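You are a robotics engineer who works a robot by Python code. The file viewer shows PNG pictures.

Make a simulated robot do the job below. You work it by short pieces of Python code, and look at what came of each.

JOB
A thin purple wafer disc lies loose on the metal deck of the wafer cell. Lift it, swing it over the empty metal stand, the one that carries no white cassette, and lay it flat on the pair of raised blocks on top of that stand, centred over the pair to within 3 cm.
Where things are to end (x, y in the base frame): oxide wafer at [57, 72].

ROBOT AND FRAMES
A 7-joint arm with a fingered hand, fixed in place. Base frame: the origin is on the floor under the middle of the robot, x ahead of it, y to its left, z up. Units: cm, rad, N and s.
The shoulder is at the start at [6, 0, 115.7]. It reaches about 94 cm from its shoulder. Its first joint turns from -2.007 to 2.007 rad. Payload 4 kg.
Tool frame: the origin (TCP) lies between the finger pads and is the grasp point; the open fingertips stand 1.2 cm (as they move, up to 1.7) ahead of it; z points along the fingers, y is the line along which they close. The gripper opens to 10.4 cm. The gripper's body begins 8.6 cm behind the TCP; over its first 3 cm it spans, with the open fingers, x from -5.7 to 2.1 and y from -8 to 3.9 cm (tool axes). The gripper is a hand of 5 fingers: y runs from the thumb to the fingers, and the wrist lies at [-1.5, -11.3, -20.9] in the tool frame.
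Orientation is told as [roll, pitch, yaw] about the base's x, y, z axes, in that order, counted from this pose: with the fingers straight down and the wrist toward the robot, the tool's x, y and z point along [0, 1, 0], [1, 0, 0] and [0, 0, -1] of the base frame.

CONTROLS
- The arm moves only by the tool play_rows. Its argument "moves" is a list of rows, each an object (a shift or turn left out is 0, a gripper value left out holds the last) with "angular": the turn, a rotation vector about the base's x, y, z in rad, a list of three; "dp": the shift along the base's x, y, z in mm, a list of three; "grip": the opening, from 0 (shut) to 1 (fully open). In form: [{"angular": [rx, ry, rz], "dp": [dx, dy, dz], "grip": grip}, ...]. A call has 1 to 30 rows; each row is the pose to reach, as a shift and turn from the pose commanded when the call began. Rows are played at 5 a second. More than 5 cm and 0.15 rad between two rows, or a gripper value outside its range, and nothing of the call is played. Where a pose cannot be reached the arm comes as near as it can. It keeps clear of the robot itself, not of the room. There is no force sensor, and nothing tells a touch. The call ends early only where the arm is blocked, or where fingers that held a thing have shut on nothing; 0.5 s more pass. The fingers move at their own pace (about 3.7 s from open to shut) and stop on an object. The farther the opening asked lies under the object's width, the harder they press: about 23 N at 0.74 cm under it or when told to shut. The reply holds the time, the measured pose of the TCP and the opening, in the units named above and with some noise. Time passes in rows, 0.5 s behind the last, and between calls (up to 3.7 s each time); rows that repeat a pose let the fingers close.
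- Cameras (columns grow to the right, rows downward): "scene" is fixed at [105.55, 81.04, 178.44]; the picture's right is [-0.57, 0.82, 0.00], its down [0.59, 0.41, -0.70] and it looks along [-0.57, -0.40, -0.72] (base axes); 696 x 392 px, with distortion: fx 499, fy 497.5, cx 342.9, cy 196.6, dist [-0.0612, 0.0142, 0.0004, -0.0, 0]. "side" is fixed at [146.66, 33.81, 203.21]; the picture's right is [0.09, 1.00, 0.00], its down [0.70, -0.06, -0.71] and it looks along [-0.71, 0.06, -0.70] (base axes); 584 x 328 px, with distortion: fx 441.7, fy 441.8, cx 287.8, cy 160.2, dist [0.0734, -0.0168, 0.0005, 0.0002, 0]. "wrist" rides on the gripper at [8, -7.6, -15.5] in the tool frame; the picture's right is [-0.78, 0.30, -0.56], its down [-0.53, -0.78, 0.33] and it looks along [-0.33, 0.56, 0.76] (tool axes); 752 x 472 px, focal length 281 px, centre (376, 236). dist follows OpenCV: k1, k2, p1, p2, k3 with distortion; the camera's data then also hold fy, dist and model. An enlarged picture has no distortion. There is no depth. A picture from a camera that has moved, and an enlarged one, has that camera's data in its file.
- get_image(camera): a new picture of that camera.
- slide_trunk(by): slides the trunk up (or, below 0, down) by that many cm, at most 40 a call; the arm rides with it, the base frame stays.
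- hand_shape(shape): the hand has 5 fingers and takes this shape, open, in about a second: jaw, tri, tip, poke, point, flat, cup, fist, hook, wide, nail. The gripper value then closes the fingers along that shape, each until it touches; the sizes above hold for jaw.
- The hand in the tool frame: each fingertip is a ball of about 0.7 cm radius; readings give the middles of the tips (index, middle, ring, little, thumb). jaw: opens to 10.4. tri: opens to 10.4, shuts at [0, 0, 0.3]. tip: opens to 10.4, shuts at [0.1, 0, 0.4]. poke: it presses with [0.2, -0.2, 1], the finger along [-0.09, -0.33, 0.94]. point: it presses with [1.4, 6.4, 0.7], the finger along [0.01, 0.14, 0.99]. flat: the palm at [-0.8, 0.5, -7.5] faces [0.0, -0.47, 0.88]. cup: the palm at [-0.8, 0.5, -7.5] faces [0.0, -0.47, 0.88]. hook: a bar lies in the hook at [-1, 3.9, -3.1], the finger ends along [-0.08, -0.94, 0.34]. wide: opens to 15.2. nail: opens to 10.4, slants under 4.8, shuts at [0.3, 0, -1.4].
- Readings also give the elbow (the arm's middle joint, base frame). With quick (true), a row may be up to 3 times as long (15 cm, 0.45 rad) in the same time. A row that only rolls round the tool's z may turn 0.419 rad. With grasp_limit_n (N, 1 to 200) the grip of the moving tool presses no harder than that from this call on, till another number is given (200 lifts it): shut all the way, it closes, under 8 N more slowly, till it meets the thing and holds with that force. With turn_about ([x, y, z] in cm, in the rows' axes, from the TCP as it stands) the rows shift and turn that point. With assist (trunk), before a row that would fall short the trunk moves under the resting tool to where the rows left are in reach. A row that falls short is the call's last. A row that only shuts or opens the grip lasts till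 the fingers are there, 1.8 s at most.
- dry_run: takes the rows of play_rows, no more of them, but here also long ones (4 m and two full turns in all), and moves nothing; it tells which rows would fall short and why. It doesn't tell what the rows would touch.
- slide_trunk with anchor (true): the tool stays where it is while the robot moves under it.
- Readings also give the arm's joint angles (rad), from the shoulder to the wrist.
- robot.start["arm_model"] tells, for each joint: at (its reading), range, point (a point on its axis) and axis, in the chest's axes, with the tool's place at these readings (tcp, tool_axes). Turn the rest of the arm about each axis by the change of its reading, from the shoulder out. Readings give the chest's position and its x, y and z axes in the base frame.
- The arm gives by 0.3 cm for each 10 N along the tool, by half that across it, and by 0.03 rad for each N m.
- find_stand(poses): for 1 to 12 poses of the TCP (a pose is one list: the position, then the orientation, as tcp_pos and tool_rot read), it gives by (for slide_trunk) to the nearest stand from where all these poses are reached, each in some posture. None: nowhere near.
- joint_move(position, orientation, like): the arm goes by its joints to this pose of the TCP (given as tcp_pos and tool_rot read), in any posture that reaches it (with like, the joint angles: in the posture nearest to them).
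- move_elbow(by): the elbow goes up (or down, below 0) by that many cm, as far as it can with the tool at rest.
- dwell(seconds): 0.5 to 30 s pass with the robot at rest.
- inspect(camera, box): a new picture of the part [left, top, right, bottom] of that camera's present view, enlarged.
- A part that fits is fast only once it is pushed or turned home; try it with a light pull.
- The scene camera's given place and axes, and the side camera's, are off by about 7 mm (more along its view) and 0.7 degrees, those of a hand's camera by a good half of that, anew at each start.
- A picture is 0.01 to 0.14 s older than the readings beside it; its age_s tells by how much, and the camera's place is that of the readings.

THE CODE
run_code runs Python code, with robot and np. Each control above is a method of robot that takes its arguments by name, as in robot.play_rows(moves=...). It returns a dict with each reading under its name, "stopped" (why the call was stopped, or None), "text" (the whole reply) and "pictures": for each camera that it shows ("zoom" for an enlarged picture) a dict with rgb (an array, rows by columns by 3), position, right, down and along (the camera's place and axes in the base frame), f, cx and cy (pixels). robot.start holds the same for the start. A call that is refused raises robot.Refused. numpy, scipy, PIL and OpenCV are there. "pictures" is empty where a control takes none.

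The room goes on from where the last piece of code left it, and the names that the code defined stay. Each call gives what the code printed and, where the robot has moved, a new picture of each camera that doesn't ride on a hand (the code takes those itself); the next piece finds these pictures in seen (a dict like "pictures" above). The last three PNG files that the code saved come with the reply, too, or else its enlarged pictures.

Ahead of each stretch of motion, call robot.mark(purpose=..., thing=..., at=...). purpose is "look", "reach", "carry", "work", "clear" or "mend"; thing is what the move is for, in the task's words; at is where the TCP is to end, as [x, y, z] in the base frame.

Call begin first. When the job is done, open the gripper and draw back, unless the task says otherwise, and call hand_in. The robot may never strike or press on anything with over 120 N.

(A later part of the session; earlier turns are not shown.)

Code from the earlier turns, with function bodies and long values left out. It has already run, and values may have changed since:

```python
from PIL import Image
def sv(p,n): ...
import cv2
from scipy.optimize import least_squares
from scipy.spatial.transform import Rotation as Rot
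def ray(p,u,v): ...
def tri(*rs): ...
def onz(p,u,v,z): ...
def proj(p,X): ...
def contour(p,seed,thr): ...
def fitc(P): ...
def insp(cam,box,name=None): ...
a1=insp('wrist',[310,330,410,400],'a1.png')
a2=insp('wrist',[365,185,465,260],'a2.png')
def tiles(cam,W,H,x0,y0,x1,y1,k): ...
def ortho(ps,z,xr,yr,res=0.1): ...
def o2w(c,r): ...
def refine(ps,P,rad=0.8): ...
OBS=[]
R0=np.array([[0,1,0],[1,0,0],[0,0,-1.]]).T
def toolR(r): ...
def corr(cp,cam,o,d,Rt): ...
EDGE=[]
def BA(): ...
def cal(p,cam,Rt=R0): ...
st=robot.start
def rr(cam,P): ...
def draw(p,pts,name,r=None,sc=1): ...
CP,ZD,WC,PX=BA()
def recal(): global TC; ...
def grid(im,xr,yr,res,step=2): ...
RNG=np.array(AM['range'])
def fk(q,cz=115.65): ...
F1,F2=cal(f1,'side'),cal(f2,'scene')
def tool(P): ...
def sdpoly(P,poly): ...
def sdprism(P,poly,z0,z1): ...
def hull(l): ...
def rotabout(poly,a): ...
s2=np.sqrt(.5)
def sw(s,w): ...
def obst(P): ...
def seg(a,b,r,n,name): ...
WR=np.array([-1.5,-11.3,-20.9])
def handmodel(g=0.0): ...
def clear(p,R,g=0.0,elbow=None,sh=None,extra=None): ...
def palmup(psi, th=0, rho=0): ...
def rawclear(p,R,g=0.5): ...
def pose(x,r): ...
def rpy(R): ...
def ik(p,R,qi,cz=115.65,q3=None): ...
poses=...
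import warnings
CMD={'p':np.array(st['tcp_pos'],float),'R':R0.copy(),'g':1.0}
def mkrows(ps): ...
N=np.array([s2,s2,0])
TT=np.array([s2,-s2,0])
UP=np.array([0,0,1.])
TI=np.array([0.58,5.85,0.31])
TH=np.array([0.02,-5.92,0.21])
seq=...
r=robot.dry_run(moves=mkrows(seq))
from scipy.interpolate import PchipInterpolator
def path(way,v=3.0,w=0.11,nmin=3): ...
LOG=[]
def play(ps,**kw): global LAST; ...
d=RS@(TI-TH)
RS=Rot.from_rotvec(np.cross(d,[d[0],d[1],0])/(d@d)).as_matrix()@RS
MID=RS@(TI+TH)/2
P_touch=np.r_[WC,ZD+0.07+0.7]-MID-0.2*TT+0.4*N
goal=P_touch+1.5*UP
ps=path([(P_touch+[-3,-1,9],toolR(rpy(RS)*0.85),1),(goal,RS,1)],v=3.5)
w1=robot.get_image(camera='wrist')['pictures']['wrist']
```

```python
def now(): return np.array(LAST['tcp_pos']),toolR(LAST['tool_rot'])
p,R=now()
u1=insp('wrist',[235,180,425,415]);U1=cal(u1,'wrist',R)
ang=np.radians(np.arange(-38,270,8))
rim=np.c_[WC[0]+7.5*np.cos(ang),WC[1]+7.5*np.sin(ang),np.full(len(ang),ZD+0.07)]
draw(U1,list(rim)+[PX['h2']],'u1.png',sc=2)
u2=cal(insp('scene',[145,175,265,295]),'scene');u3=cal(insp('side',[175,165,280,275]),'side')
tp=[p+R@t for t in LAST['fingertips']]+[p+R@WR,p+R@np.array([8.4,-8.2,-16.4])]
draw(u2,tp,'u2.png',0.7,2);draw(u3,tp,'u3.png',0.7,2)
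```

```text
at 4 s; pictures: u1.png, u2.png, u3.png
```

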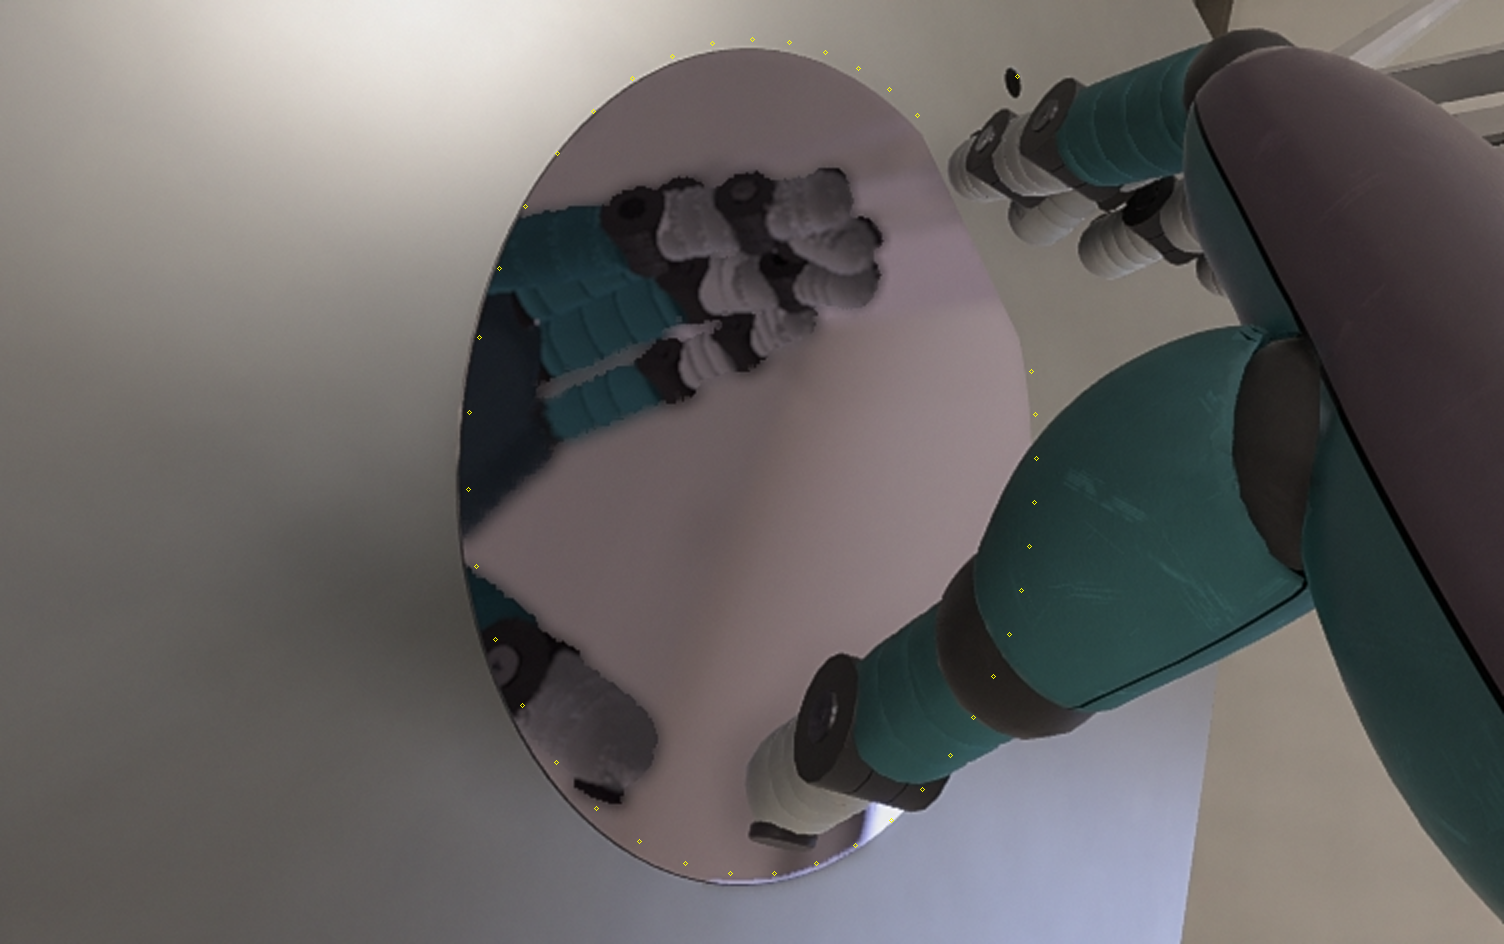

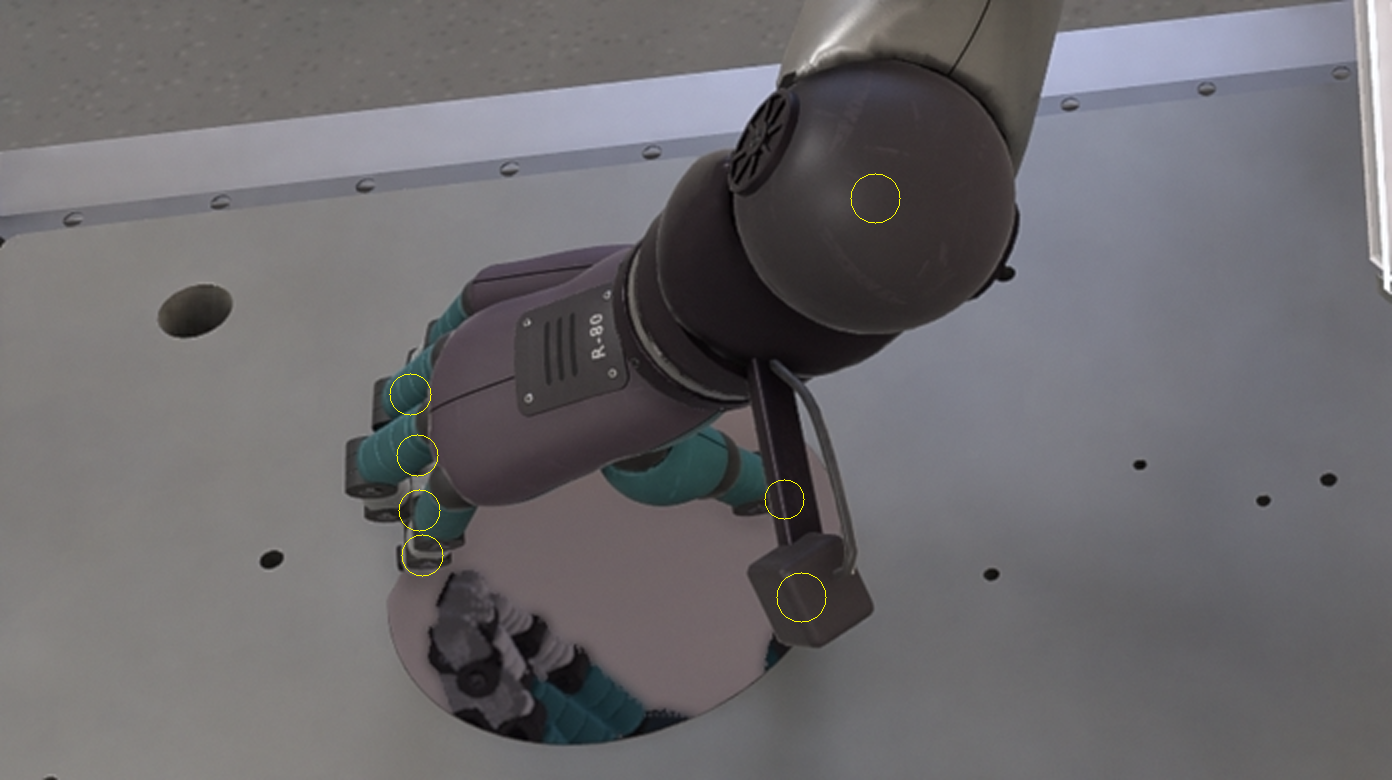

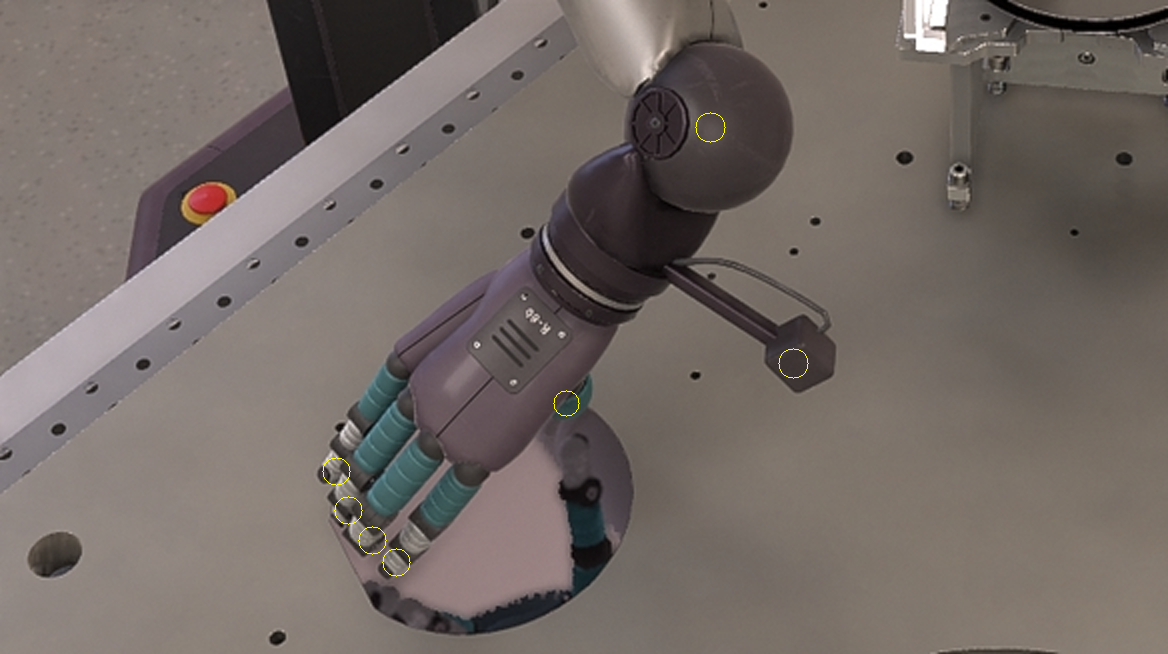

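```python
X,e=tri(ray(u2,405.3,294.8),ray(u3,399.8,176.3));print('cam box',R.T@(X-p),e)
X,e=tri(ray(u2,437.3,98.3),ray(u3,354.5,63.3));print('wrist',R.T@(X-p),e,'r',69*((X-u2['position'])@u2['along'])/u2['f'])
X,e=tri(ray(u2,426,276),ray(u3,413,155));print('cable',R.T@(X-p),e)
pts=np.array([(750,47),(680,59),(600,107),(525,202),(480,318),(459,470),(470,590),(510,710),(580,806),(660,866),(745,884),(830,866),(850,74),(900,112),(1026,390)])/2-0.25
EDGE.append(('wrist',u1['position'],np.array([ray(u1,*uv)[1] for uv in pts]),R))
OBS.append(('wrist','h2',*ray(u1,1013/2-.25,82/2-.25),R));OBS.append(('wrist','h3',*ray(w1,370,102.5),R))
CP,ZD,WC,PX=BA();print(CP,ZD,WC);recal()
U1=cal(u1,'wrist',R)
for i,a,b in ((0,(985,168),(818,203)),(4,(803,777),(603,737))):
    o,d1_=ray(U1,a[0]/2,a[1]/2);_,d2_=ray(U1,b[0]/2,b[1]/2)
    t=p+R@LAST['fingertips'][i];h=np.linalg.norm((t-o)[:2])
    z1_=o[2]+d1_[2]*h/np.linalg.norm(d1_[:2]);z2_=o[2]+d2_[2]*h/np.linalg.norm(d2_[:2])
    print(i,t,z1_,z2_,'gap',(z1_-z2_)/2-0.7,'mirror z',(z1_+z2_)/2)
```

```text
cam box [  8.36   -8.55  -16.898] [0.02, 0.02]
wrist [ -1.533 -11.298 -20.864] [0.0, 0.0] r 3.853975291345514
cable [  8.019  -9.937 -18.936] [0.05, 0.05]
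cost 24.72623502005009 428 sd z,wc [0.075 0.064 0.081]
{'scene': array([ 0.057, -0.104,  0.735,  0.001,  0.008,  0.01 ]), 'side': array([ 0.547, -0.137,  0.224, -0.006, -0.007,  0.003]), 'wrist': array([ 0.418, -0.481, -0.955,  0.008,  0.   , -0.004])} 91.87425506833377 [70.919 16.431]
0 [75.565 12.793 94.275] 94.24829522428905 89.62506448679352 gap 1.6116153687477663 mirror z 91.93667985554129
4 [66.942 20.749 94.217] 94.41369102811751 89.77034550758161 gap 1.6216727602679513 mirror z 92.09201826784957
at 4 s; pictures: none, as the robot has not moved
```

```python
goal=CMD['p']+[-0.25,0.15,-1.8]
robot.mark(purpose='reach',thing='purple wafer',at=[float(x) for x in goal])
play(path([(goal,RS,1)],v=0.9))
p,R=now()
u1=insp('wrist',[235,180,425,415],'u1.png')
print([p+R@t for t in LAST['fingertips']])
```

```text
time_s: 5.6
tcp_pos: [70.73, 16.67, 92.99]
tool_rot: [-0.367, -0.027, -0.782]
finger_gap: 10.4
shape: jaw
fingertips: [[0.68, 5.96, 0.3], [-1.06, 5.94, 0.4], [-2.82, 5.91, -0.04], [-4.28, 5.67, -1.91], [0.03, -5.89, 0.21]]
joint angles: [-0.476, 1.326, -0.086, 0.572, -0.682, 1.381, 1.299]
elbow: [36.11, 15.54, 124.12]
joints allow a turn about the tool's z of: [0.175, -2.094]
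trunk travel left (down, up): [-73.7, 25.3]
chest position: [0.1, 0.22, 115.7]
chest axes: [[1.0, 0.0, -0.0021], [0.0, 1.0, -0.0016], [0.0021, 0.0016, 1.0]]
cmd [70.796 16.81  92.81 ] err [-0.066 -0.14   0.18 ] [-0.003 -0.     0.003]
[array([75.339, 12.836, 92.627]), array([74.144, 11.682, 93.157]), array([73.057, 10.669, 94.198]), array([72.356, 10.391, 96.46 ]), array([66.523, 20.782, 92.624])]
at 6 s; pictures: scene, side, u1.png
```

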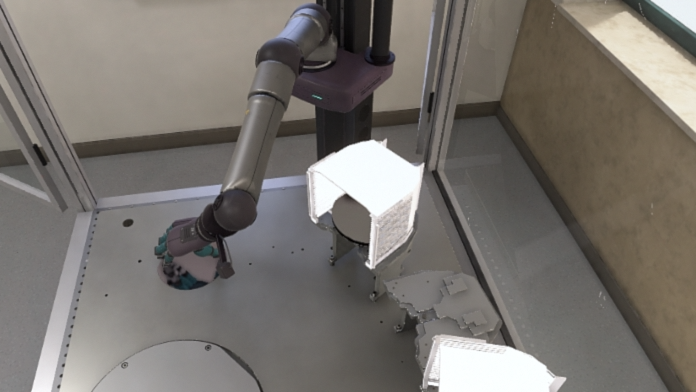

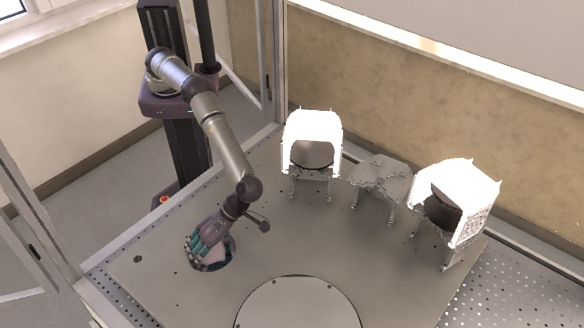

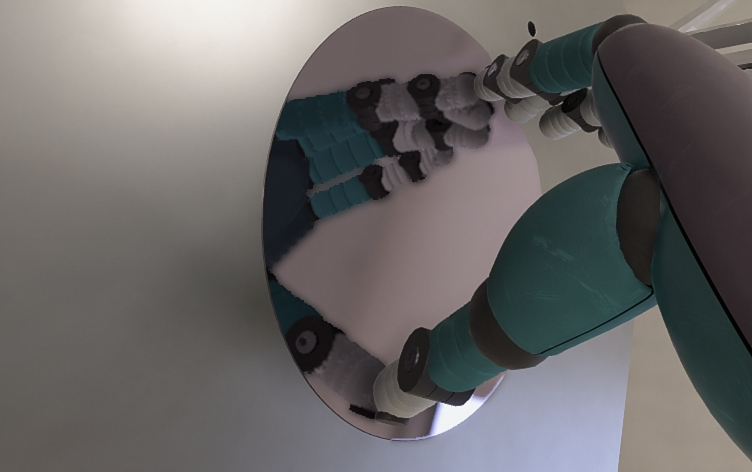

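```python
RS2=Rot.from_rotvec(-0.008*N).as_matrix()@RS
print((RS2@TH)[2]-(RS@TH)[2],(RS2@TI)[2]-(RS@TI)[2])
S0=CMD['p'].copy();s_w=(WC[0]+WC[1])*s2
S_END=S0-(s_w-45.7)*N-0.04*UP
robot.mark(purpose='work',thing='purple wafer',at=[float(x) for x in S_END])
play(path([(S0-0.3*N-0.04*UP,RS2,1),(S0-5*N-0.04*UP,RS2,1)],v=1.2))
p,R=now()
u1=insp('wrist',[235,180,425,415],'u1.png')
print([p+R@t for t in LAST['fingertips']])
```

```text
-0.047293039353553556 0.04689528891793149
time_s: 7.6
tcp_pos: [67.19, 13.27, 93.12]
tool_rot: [-0.369, -0.032, -0.785]
finger_gap: 10.21
shape: jaw
fingertips: [[0.68, 5.96, 0.3], [-1.06, 5.94, 0.4], [-2.82, 5.91, -0.04], [-4.28, 5.67, -1.91], [0.1, -6.06, 0.33]]
joint angles: [-0.463, 1.15, -0.08, 0.932, -0.733, 1.23, 1.41]
elbow: [34.75, 14.07, 130.11]
joints allow a turn about the tool's z of: [0.524, -2.443]
trunk travel left (down, up): [-73.7, 25.3]
chest position: [0.07, 0.21, 115.69]
chest axes: [[1.0, 0.0, -0.0019], [0.0, 1.0, -0.0016], [0.0019, 0.0016, 1.0]]
cmd [67.26  13.275 92.77 ] err [-0.07  -0.005  0.35 ] [-0.002  0.003  0.   ]
[array([71.788,  9.42 , 92.786]), array([70.589,  8.272, 93.319]), array([69.496,  7.268, 94.363]), array([68.789,  7.003, 96.625]), array([62.895, 17.525, 92.582])]
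at 8 s; pictures: scene, side, u1.png
```

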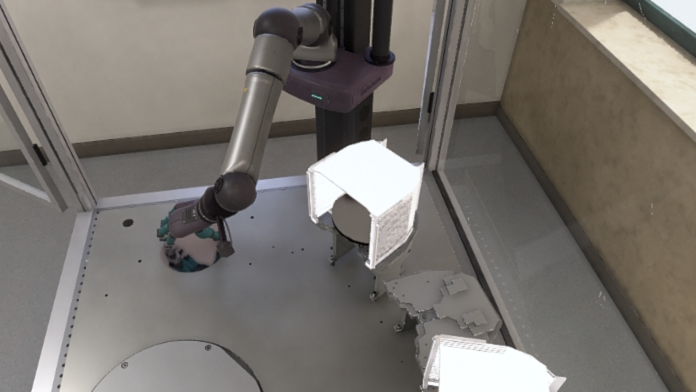

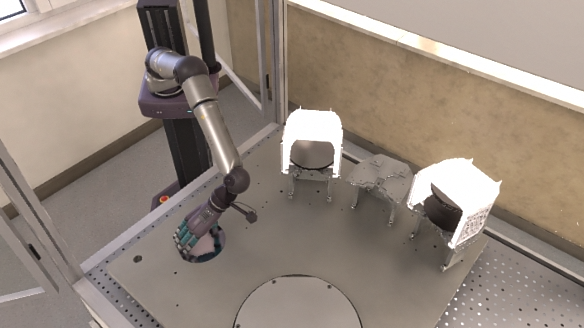

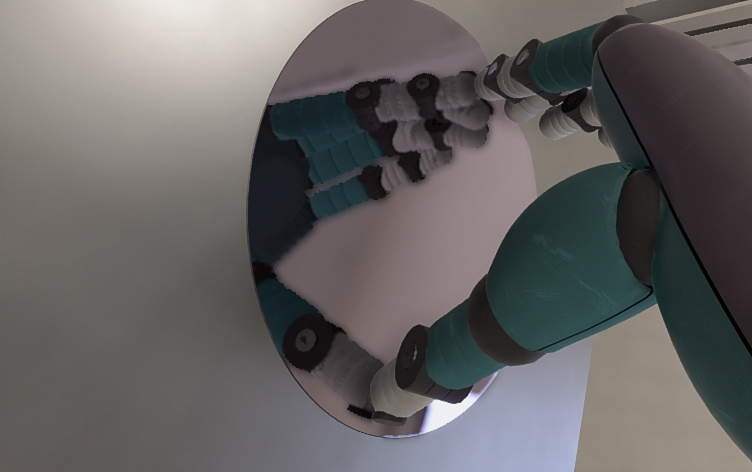

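```python
from scipy.ndimage import map_coordinates
def circ(x,ang):
    Rw=Rot.from_rotvec([x[3],x[4],0]).as_matrix()
    return x[:3]+7.5*np.c_[np.cos(ang),np.sin(ang),0*ang]@Rw.T
def fitwafer(pics,x0,free=(0,1),rngs=(0.8,0.4,0.2),name=None):
    x=np.array(x0,float);ang=np.radians(np.arange(0,360,3));free=list(free)
    ims=[cv2.GaussianBlur(p['rgb'].astype(np.float32),(0,0),1.0) for p in pics]
    ms=[np.clip(((im[...,0]+im[...,2])/2-im[...,1])/(im.mean(2)+10),-0.02,0.08) for im in ims]
    for rg in rngs:
        obs=[]
        for p,m in zip(pics,ms):
            P=circ(x,ang);uv=proj(p,P);tn=proj(p,circ(x,ang+0.01))-uv;nn=np.c_[tn[:,1],-tn[:,0]];nn/=np.linalg.norm(nn,axis=1)[:,None]
            nn*=np.sign(((uv-proj(p,x[:3]))*nn).sum(1))[:,None]
            sc=p['f']/((P-p['position'])@p['along']);o=[]
            for i in range(len(ang)):
                t=np.arange(-rg*sc[i]-3,rg*sc[i]+3,0.5);q=uv[i]+t[:,None]*nn[i]
                if len(t)<14 or q.min()<1 or q[:,0].max()>m.shape[1]-2 or q[:,1].max()>m.shape[0]-2: continue
                v=map_coordinates(m,[q[:,1],q[:,0]],order=1);g=np.convolve(v,np.r_[-np.ones(6),0,np.ones(6)]/6,'valid');j=g.argmax()
                if g[j]>0.02: o.append((ang[i],*q[j+6],*nn[i],sc[i]))
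            obs.append(np.array(o))
        def res(y):
            xx=x.copy();xx[free]=y
            return np.concatenate([((proj(p,circ(xx,o[:,0]))-o[:,1:3])*o[:,3:5]).sum(1)/o[:,5] for p,o in zip(pics,obs) if len(o)])
        s=least_squares(res,x[free],loss='cauchy',f_scale=0.04);x[free]=s.x
    print('fit',x,[len(o) for o in obs],'med',np.median(np.abs(s.fun)).round(3))
    if name:
        for i,p in enumerate(pics): draw(p,circ(x,ang[::3]),f'{name}{i}.png')
    return x
def zoomat(cam,P,half,R=None):
    base=robot.start['pictures'][cam] if cam!='wrist' else robot.get_image(camera='wrist')['pictures']['wrist']
    R=now()[1] if cam=='wrist' else R0
    b=cal(base,cam,R);u,v=proj(b,P);h=half*b['f']/((np.array(P)-b['position'])@b['along']);H_,W_=base['rgb'].shape[:2]
    return cal(insp(cam,[max(0,u-h),max(0,v-h),min(W_,u+h),min(H_,v+h)]),cam,R)
x0=[*(WC-4.6*N[:2]),ZD+0.05,0,0]
pics=[zoomat('scene',x0[:3],9),zoomat('side',x0[:3],9),cal(u1,'wrist',R)]
x=fitwafer(pics,x0)
s_w=(x[0]+x[1])*s2;print('s',s_w,'moved',(WC-x[:2])@N[:2])
assert 55<s_w<59
goal=CMD['p']-(s_w-45.7)*N+0.06*UP
robot.mark(purpose='work',thing='purple wafer',at=[float(v) for v in goal])
play(path([(goal,RS2,1)],v=1.4))
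p,R=now()
x0=[*(x[:2]-(s_w-45.9)*N[:2]),ZD+0.05,0,0]
pics=[zoomat('scene',x0[:3],11),zoomat('side',x0[:3],11),cal(insp('wrist',[225,170,435,425]),'wrist',R)]
x=fitwafer(pics,x0,name='v');print('s',(x[0]+x[1])*s2,[(p+R@t)@N for t in LAST['fingertips']])
```

```text
fit [67.635 13.367 91.924  0.     0.   ] [59, 55, 58] med 0.037
s 57.277208201214194 moved 4.489065268798404
time_s: 10.6
tcp_pos: [59.02, 5.01, 93.09]
tool_rot: [-0.369, -0.03, -0.785]
finger_gap: 9.6
shape: jaw
fingertips: [[0.68, 5.96, 0.3], [-1.06, 5.94, 0.4], [-2.82, 5.91, -0.04], [-4.28, 5.67, -1.91], [0.01, -5.92, 0.11]]
joint angles: [-0.457, 0.895, -0.162, 1.473, -0.805, 0.958, 1.56]
elbow: [30.38, 12.04, 137.09]
joints allow a turn about the tool's z of: [1.396, -3.142]
trunk travel left (down, up): [-73.7, 25.3]
chest position: [0.16, 0.15, 115.54]
chest axes: [[1.0, 0.0, -0.0016], [0.0, 1.0, -0.0014], [0.0016, 0.0014, 1.0]]
cmd [59.074  5.088 92.83 ] err [-0.054 -0.078  0.26 ] [-0.     0.005  0.   ]
fit [59.292  5.482 91.924  0.     0.   ] [20, 15, 12] med 0.136
s 45.801873147764056 [np.float64(45.80444871393371), np.float64(44.145488230939904), np.float64(42.66263266186745), np.float64(41.97526194600591), np.float64(45.24334416685802)]
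at 12 s; pictures: scene, side, v0.png, v1.png, v2.png
```

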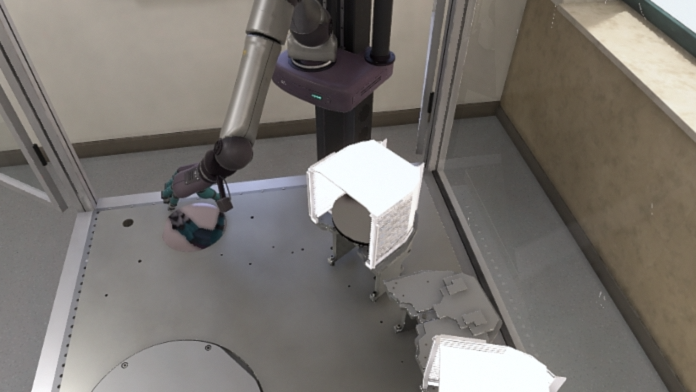

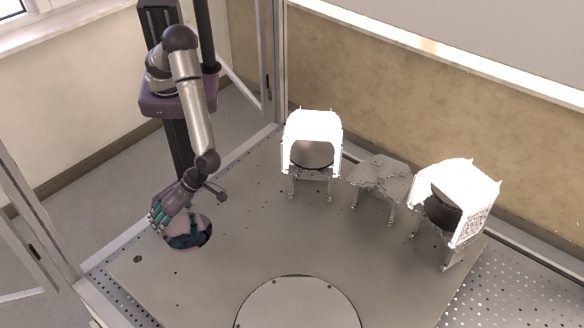

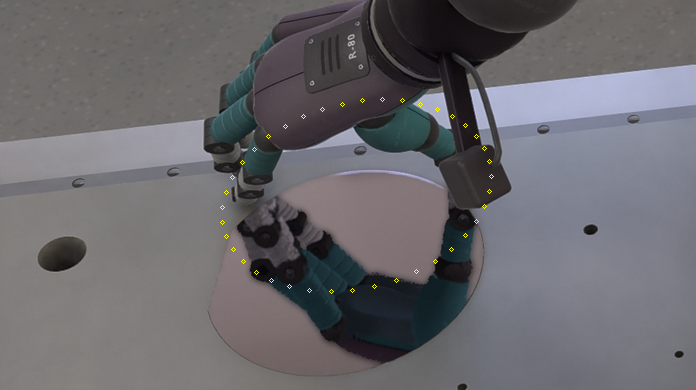

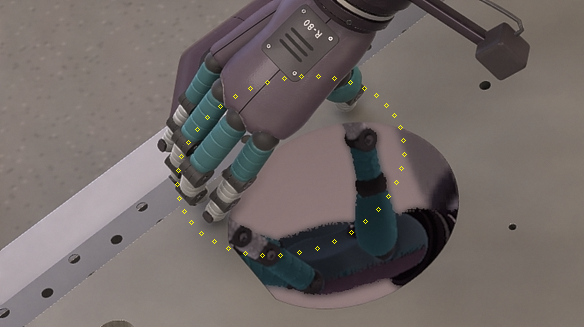

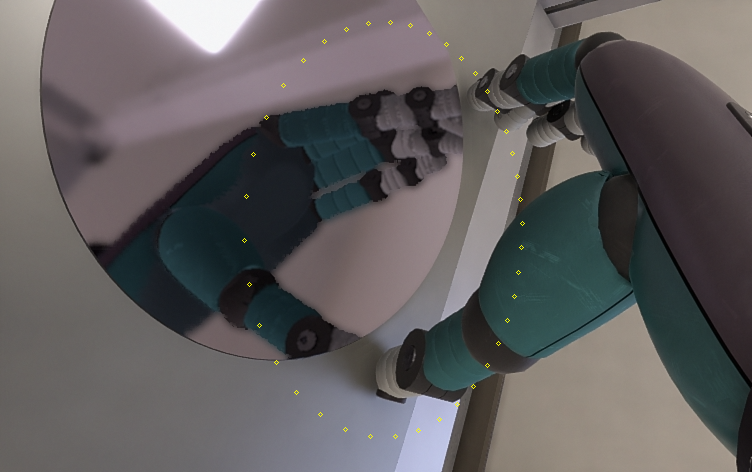

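```python
c=onz(pics[0],346,273,ZD);print(c)
x=fitwafer(pics,[c[0],c[1],ZD+0.05,0,0],rngs=(1.0,0.5,0.2));print('s,w',(x[0]+x[1])*s2,(x[1]-x[0])*s2)
x5=fitwafer(pics,x,free=range(5),rngs=(0.3,0.2))
tp=[p+R@t for t in LAST['fingertips']];print(tp)
draw(cal(insp('wrist',[360,180,470,265]),'wrist',R),tp,'v0.png',0.7)
draw(cal(insp('wrist',[300,310,420,410]),'wrist',R),tp,'v1.png',0.7)
draw(zoomat('side',tp[0],4),tp,'v2.png',0.7)
print(onz(pics[0],208,310,ZD),onz(pics[0],232,238,ZD))
```

```text
[63.93   9.54  91.874]
fit [63.701  9.273 91.924  0.     0.   ] [88, 105, 71] med 0.031
s,w 51.6006877245193 -38.48657529929146
fit [63.711  9.277 91.931  0.002 -0.003] [88, 106, 71] med 0.027
[array([63.617,  1.16 , 92.744]), array([62.419,  0.012, 93.277]), array([61.328, -0.993, 94.321]), array([60.624, -1.262, 96.584]), array([54.815,  9.169, 92.806])]
[70.12   5.464 91.874] [65.857  2.432 91.874]
at 15 s; pictures: v0.png, v1.png, v2.png
```

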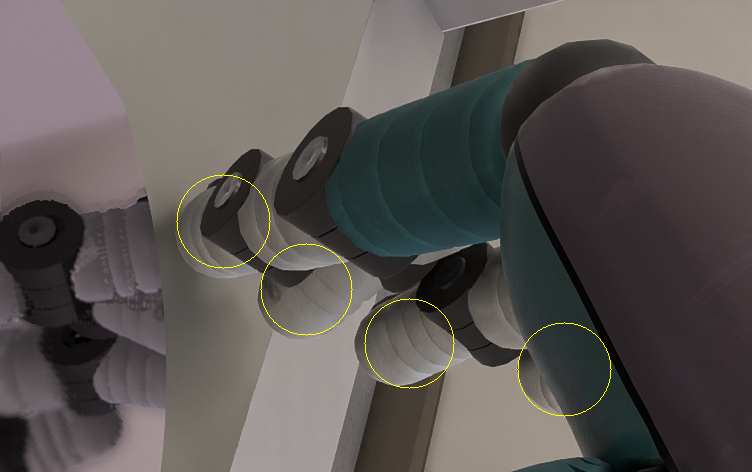

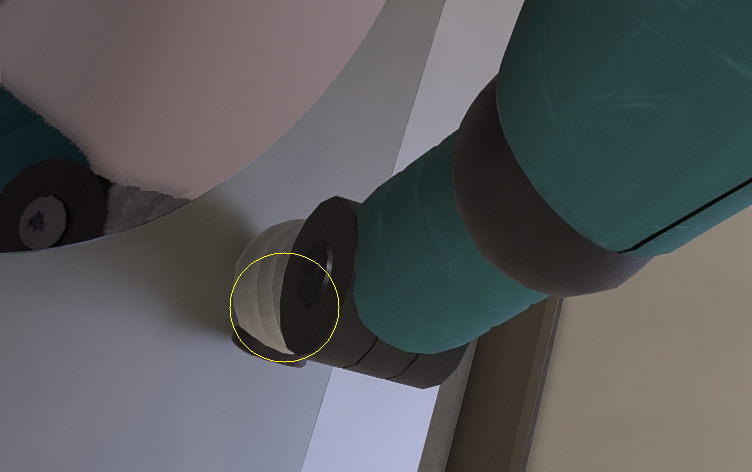

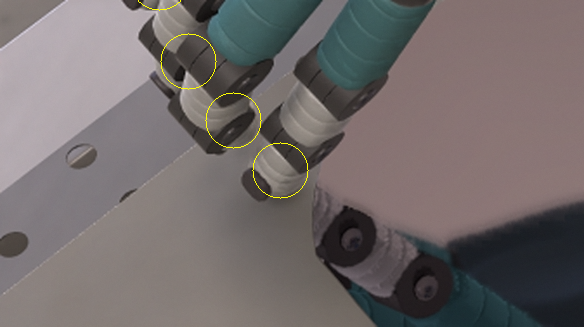

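```python
b2=insp('wrist',[365,185,465,260]);b1=insp('wrist',[310,330,410,400])
def ov(a,b,n):
    ea=cv2.Canny(cv2.GaussianBlur(a['rgb'],(0,0),1.2),20,50);im=b['rgb'].copy();im[ea>0]=(255,0,0);Image.fromarray(im).save(n)
ov(a2,b2,'v0.png');ov(a1,b1,'v1.png')
for L in LOG:
    pp,RR,_=fk(np.array(L['joint angles']),L['chest position'][2]);print(pp,L['tcp_pos'])
print([robot.get_image(camera='wrist')['pictures']['wrist']['position'] for _ in range(4)])
```

```text
[70.87  16.428 94.916] [71.14, 16.63, 94.6]
[70.563 16.528 93.315] [70.73, 16.67, 92.99]
[67.046 13.05  93.293] [67.19, 13.27, 93.12]
[58.848  4.866 93.074] [59.02, 5.01, 93.09]
[array([ 62.59,  19.81, 104.49]), array([ 62.59,  19.81, 104.49]), array([ 62.59,  19.81, 104.49]), array([ 62.59,  19.81, 104.49])]
at 20 s; pictures: v0.png, v1.png
```

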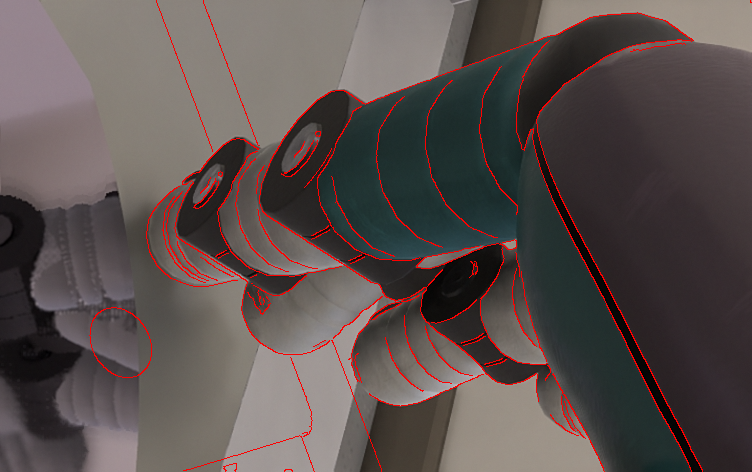

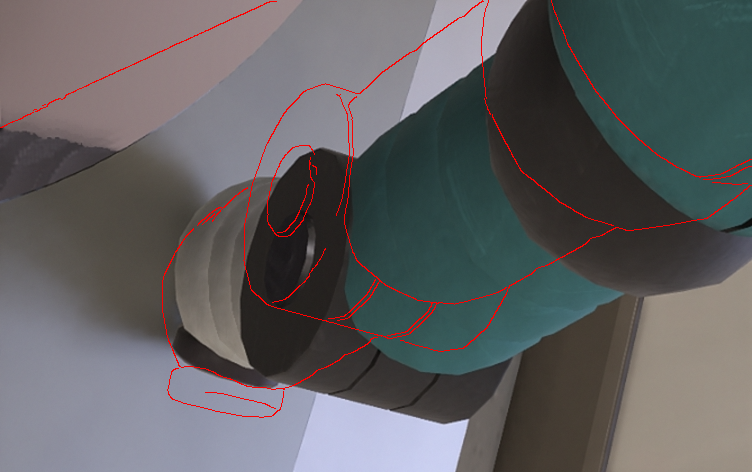

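```python
TI=np.array([0.6,5.87,0.31])
R3=Rot.from_rotvec(np.radians(4.0)*N).as_matrix()@RS@Rot.from_euler('y',-4,degrees=True).as_matrix()
print([(R3@t)[2] for t in st['fingertips']],(R3@[-0.9,6,1.41])[2])
tipgoal=np.r_[x[:2]-0.5*N[:2],92.45]
goal=tipgoal-R3@TI
robot.mark(purpose='mend',thing='purple wafer',at=[float(v) for v in goal])
play(path([(CMD['p']+1.2*UP,RS2,1),((CMD['p']+goal)/2+1.7*UP,R3,1),(goal+1.1*UP,R3,1),(goal,R3,1)],v=1.3))
p,R=now()
b2=insp('wrist',[365,185,465,260]);ov(a2,b2,'v0.png')
u1=insp('wrist',[235,140,465,415],'u1.png')
print([p+R@t for t in LAST['fingertips']])
```

```text
[np.float64(-0.7873849628501575), np.float64(-0.1823473931294973), np.float64(0.958980113928165), np.float64(3.278689419826704), np.float64(0.06144481553188046)] -1.1673290311376041
time_s: 22.7
tcp_pos: [58.85, 12.7, 93.45]
tool_rot: [-0.437, 0.041, -0.785]
finger_gap: 10.35
shape: jaw
fingertips: [[0.68, 5.96, 0.3], [-1.06, 5.94, 0.4], [-2.82, 5.91, -0.04], [-4.28, 5.67, -1.91], [-0.04, -5.93, 0.16]]
joint angles: [-0.503, 0.977, -0.066, 1.26, -0.712, 1.187, 1.463]
elbow: [31.52, 14.04, 135.29]
joints allow a turn about the tool's z of: [1.047, -2.967]
trunk travel left (down, up): [-73.7, 25.3]
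chest position: [0.18, 0.17, 115.55]
chest axes: [[1.0, 0.0, -0.0018], [0.0, 1.0, -0.0015], [0.0018, 0.0015, 1.0]]
cmd [58.926 12.757 93.247] err [-0.076 -0.057  0.203] [-0.004 -0.002  0.   ]
[array([63.392,  8.853, 92.647]), array([62.252,  7.703, 93.293]), array([61.269,  6.695, 94.436]), array([60.791,  6.422, 96.757]), array([54.582, 16.818, 93.565])]
at 23 s; pictures: scene, side, v0.png, u1.png
```

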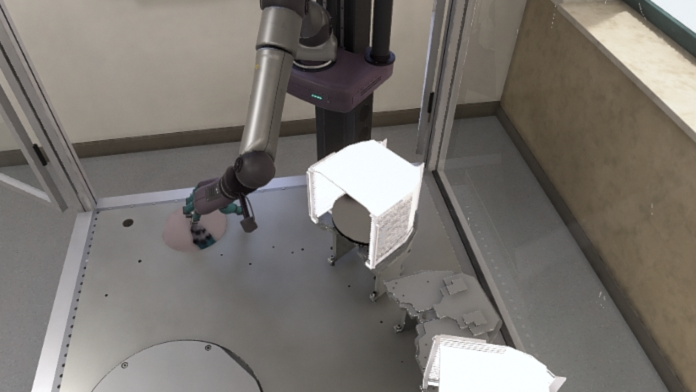

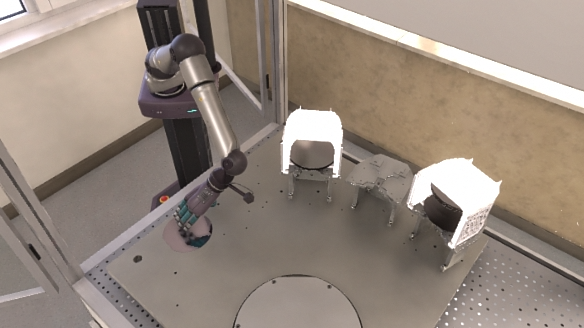

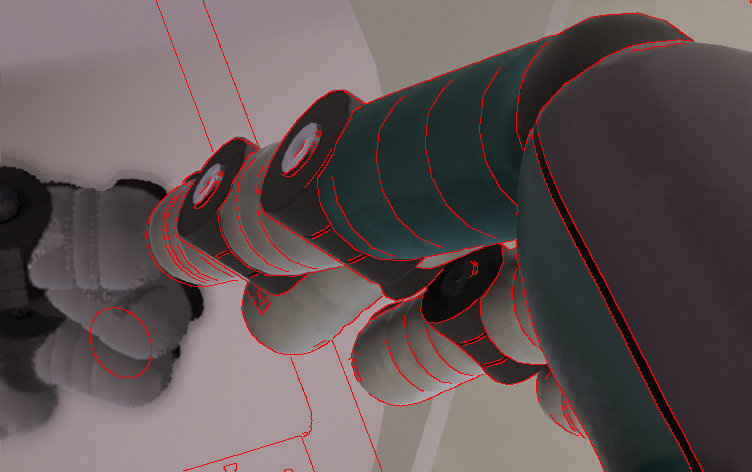

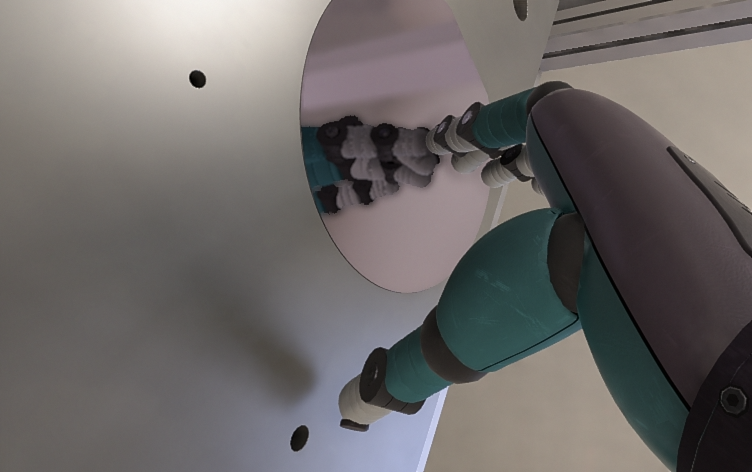

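```python
goal=CMD['p']-5.5*N
robot.mark(purpose='work',thing='purple wafer',at=[float(v) for v in goal])
play(path([(goal,R3,1)],v=0.9))
p,R=now()
x0=[*(x[:2]-5.2*N[:2]),ZD+0.05,0,0]
pics=[zoomat('scene',x0[:3],11),zoomat('side',x0[:3],11),cal(insp('wrist',[255,130,465,340]),'wrist',R)]
x=fitwafer(pics,x0,name='v');print('s',(x[0]+x[1])*s2,[(p+R@t)@N for t in LAST['fingertips']])
```

```text
time_s: 25.4
tcp_pos: [55.08, 8.63, 93.52]
tool_rot: [-0.439, 0.04, -0.786]
finger_gap: 10.11
shape: jaw
fingertips: [[0.59, 5.5, 0.31], [-1.06, 5.94, 0.4], [-2.82, 5.91, -0.04], [-4.28, 5.67, -1.91], [-0.04, -5.93, 0.16]]
joint angles: [-0.497, 0.866, -0.103, 1.494, -0.745, 1.07, 1.522]
elbow: [29.53, 12.83, 138.34]
joints allow a turn about the tool's z of: [1.396, -3.316]
trunk travel left (down, up): [-73.7, 25.3]
chest position: [0.15, 0.15, 115.55]
chest axes: [[1.0, -0.0001, -0.0016], [0.0001, 1.0, -0.0014], [0.0016, 0.0014, 1.0]]
cmd [55.037  8.868 93.247] err [ 0.043 -0.238  0.273] [-0.006 -0.001 -0.   ]
fit [59.991  5.973 91.924  0.     0.   ] [11, 18, 5] med 0.115
s 46.643411620713 [np.float64(45.44877211524308), np.float64(43.91669747570032), np.float64(42.5105915778593), np.float64(41.98393620259051), np.float64(44.94912955468807)]
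at 26 s; pictures: scene, side, v0.png, v1.png, v2.png
```

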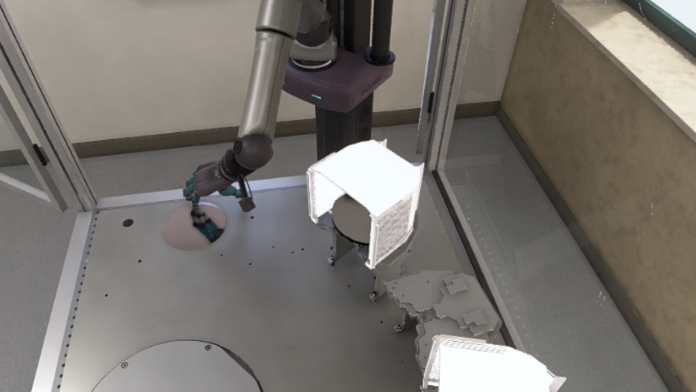

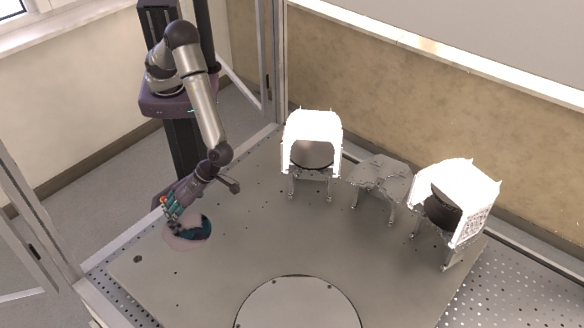

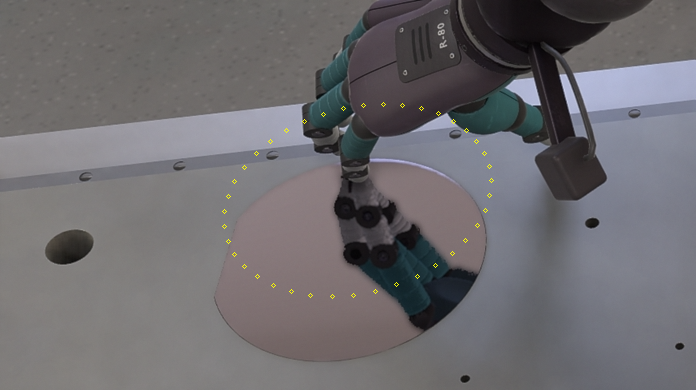

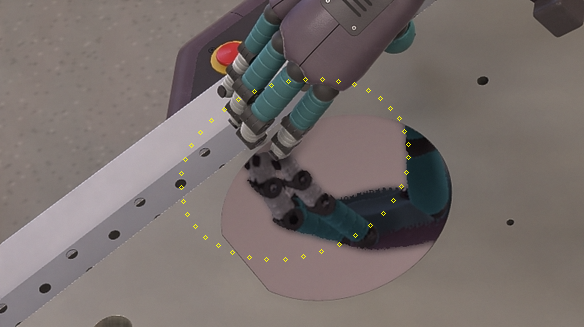

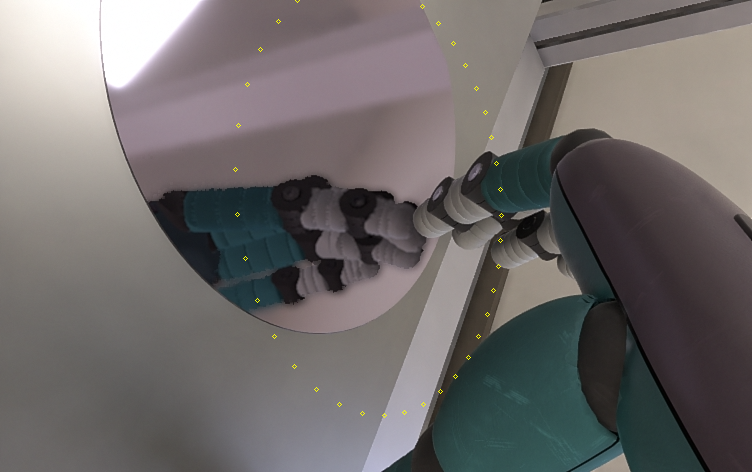

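```python
x=fitwafer(pics,[63.5,9.1,ZD+0.05,0,0],rngs=(1.0,0.5,0.2));print('s,w',(x[0]+x[1])*s2,(x[1]-x[0])*s2)
x5=fitwafer(pics,x,free=range(5),rngs=(0.3,0.2))
print(onz(pics[0],215,298,ZD)-x[:3],onz(pics[1],222,236,ZD)-x[:3],onz(pics[1],268,293,ZD)-x[:3])
tp=[p+R@t for t in LAST['fingertips']];print(tp)
b2=insp('wrist',[365,185,465,260]);ov(a2,b2,'v0.png')
q1=zoomat('side',tp[0],3);draw(q1,tp[:1],'v1.png',None,2)
q2=zoomat('scene',tp[0],3);draw(q2,tp[:1],'v2.png',None,2)
```

```text
fit [63.385  8.975 91.924  0.     0.   ] [101, 85, 55] med 0.033
s,w 51.16564254557031 -38.473584029956676
fit [63.416  9.006 91.973  0.002 -0.003] [101, 85, 54] med 0.029
[ 6.484 -3.707 -0.05 ] [ 1.927 -7.228 -0.05 ] [ 6.606 -3.808 -0.05 ]
[array([59.233,  5.041, 92.769]), array([58.478,  3.63 , 93.371]), array([57.494,  2.625, 94.517]), array([57.017,  2.357, 96.838]), array([50.815, 12.752, 93.629])]
at 26 s; pictures: v0.png, v1.png, v2.png
```

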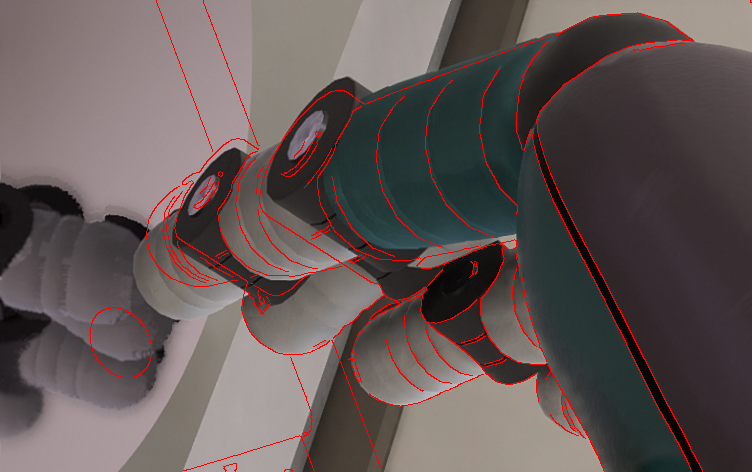

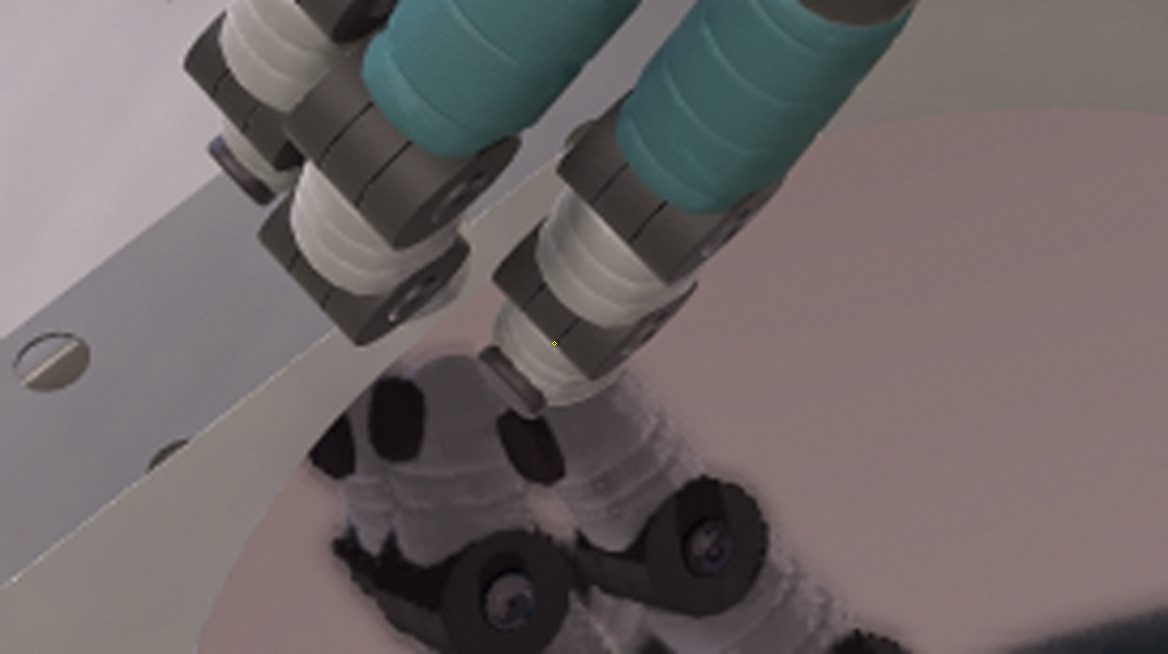

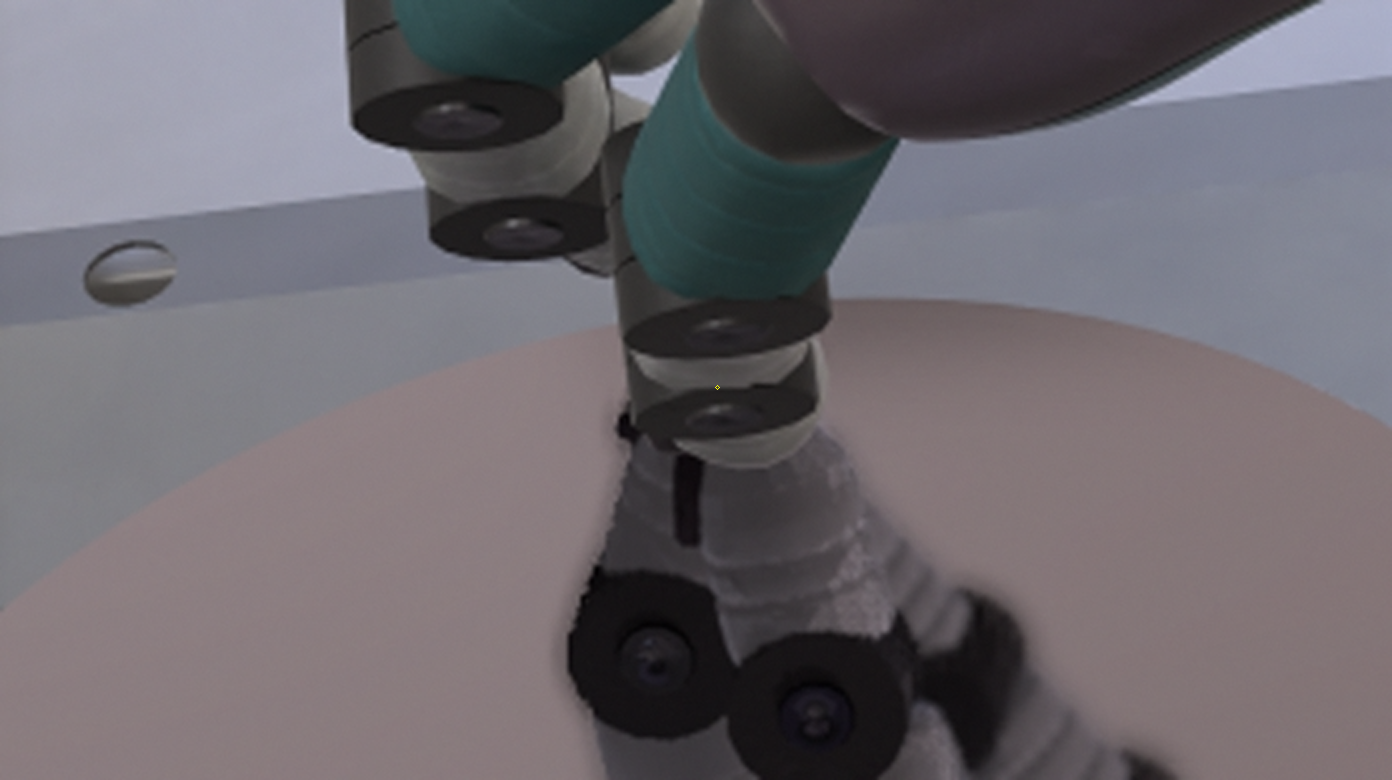

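```python
R4=toolR([0,0,np.radians(-40)])@Rot.from_euler('y',-8,degrees=True).as_matrix()
goal=np.r_[(x[:3]+1.0*N-R4@[-0.3,10.3,-2.0])[:2],94.8]
robot.mark(purpose='mend',thing='purple wafer',at=[float(v) for v in goal])
play(path([(CMD['p']+1.2*UP+0.2*N,R3,1),(goal,R4,1)],v=2.2))
LAST=robot.hand_shape(shape='flat');print(LAST['text'])
p,R=now();print([p+R@t for t in LAST['fingertips']])
sv(robot.get_image(camera='wrist')['pictures']['wrist'],'w1.png')
sv(zoomat('side',p+[3,-3,3],13),'v1.png')
```

```text
time_s: 27.6
tcp_pos: [56.23, 16.24, 94.84]
tool_rot: [-0.14, 0.0, -0.697]
finger_gap: 10.38
shape: jaw
fingertips: [[0.56, 5.77, 0.26], [-1.06, 5.94, 0.4], [-2.82, 5.91, -0.04], [-4.28, 5.67, -1.91], [-0.04, -5.93, 0.16]]
joint angles: [-0.614, 0.771, -0.124, 1.599, -0.803, 0.836, 1.754]
elbow: [25.82, 14.01, 140.94]
joints allow a turn about the tool's z of: [2.094, -4.189]
trunk travel left (down, up): [-73.7, 25.3]
chest position: [0.15, 0.17, 115.55]
chest axes: [[1.0, 0.0, -0.0016], [0.0, 1.0, -0.0016], [0.0016, 0.0016, 1.0]]
cmd [56.213 16.317 94.8  ] err [ 0.017 -0.077  0.04 ] [-0.     0.     0.001]
time_s: 28.5
tcp_pos: [56.19, 16.24, 94.87]
tool_rot: [-0.14, -0.001, -0.697]
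finger_gap: 9.61
shape: flat
fingertips: [[1.22, 9.51, -2.44], [-1.05, 10.32, -1.62], [-3.26, 9.16, -1.8], [-5.32, 6.97, -3.02], [4.79, 5.17, -4.38]]
joint angles: [-0.616, 0.77, -0.124, 1.6, -0.805, 0.836, 1.758]
elbow: [25.82, 14.01, 140.94]
trunk travel left (down, up): [-73.7, 25.3]
chest position: [0.15, 0.17, 115.55]
chest axes: [[1.0, 0.0, -0.0016], [0.0, 1.0, -0.0015], [0.0016, 0.0015, 1.0]]
[array([64.474, 11.324, 97.125]), array([63.579,  8.993, 96.631]), array([61.301,  8.079, 97.116]), array([58.42 ,  8.052, 98.61 ]), array([63.588, 17.029, 98.544])]
at 29 s; pictures: scene, side, w1.png, v1.png
```

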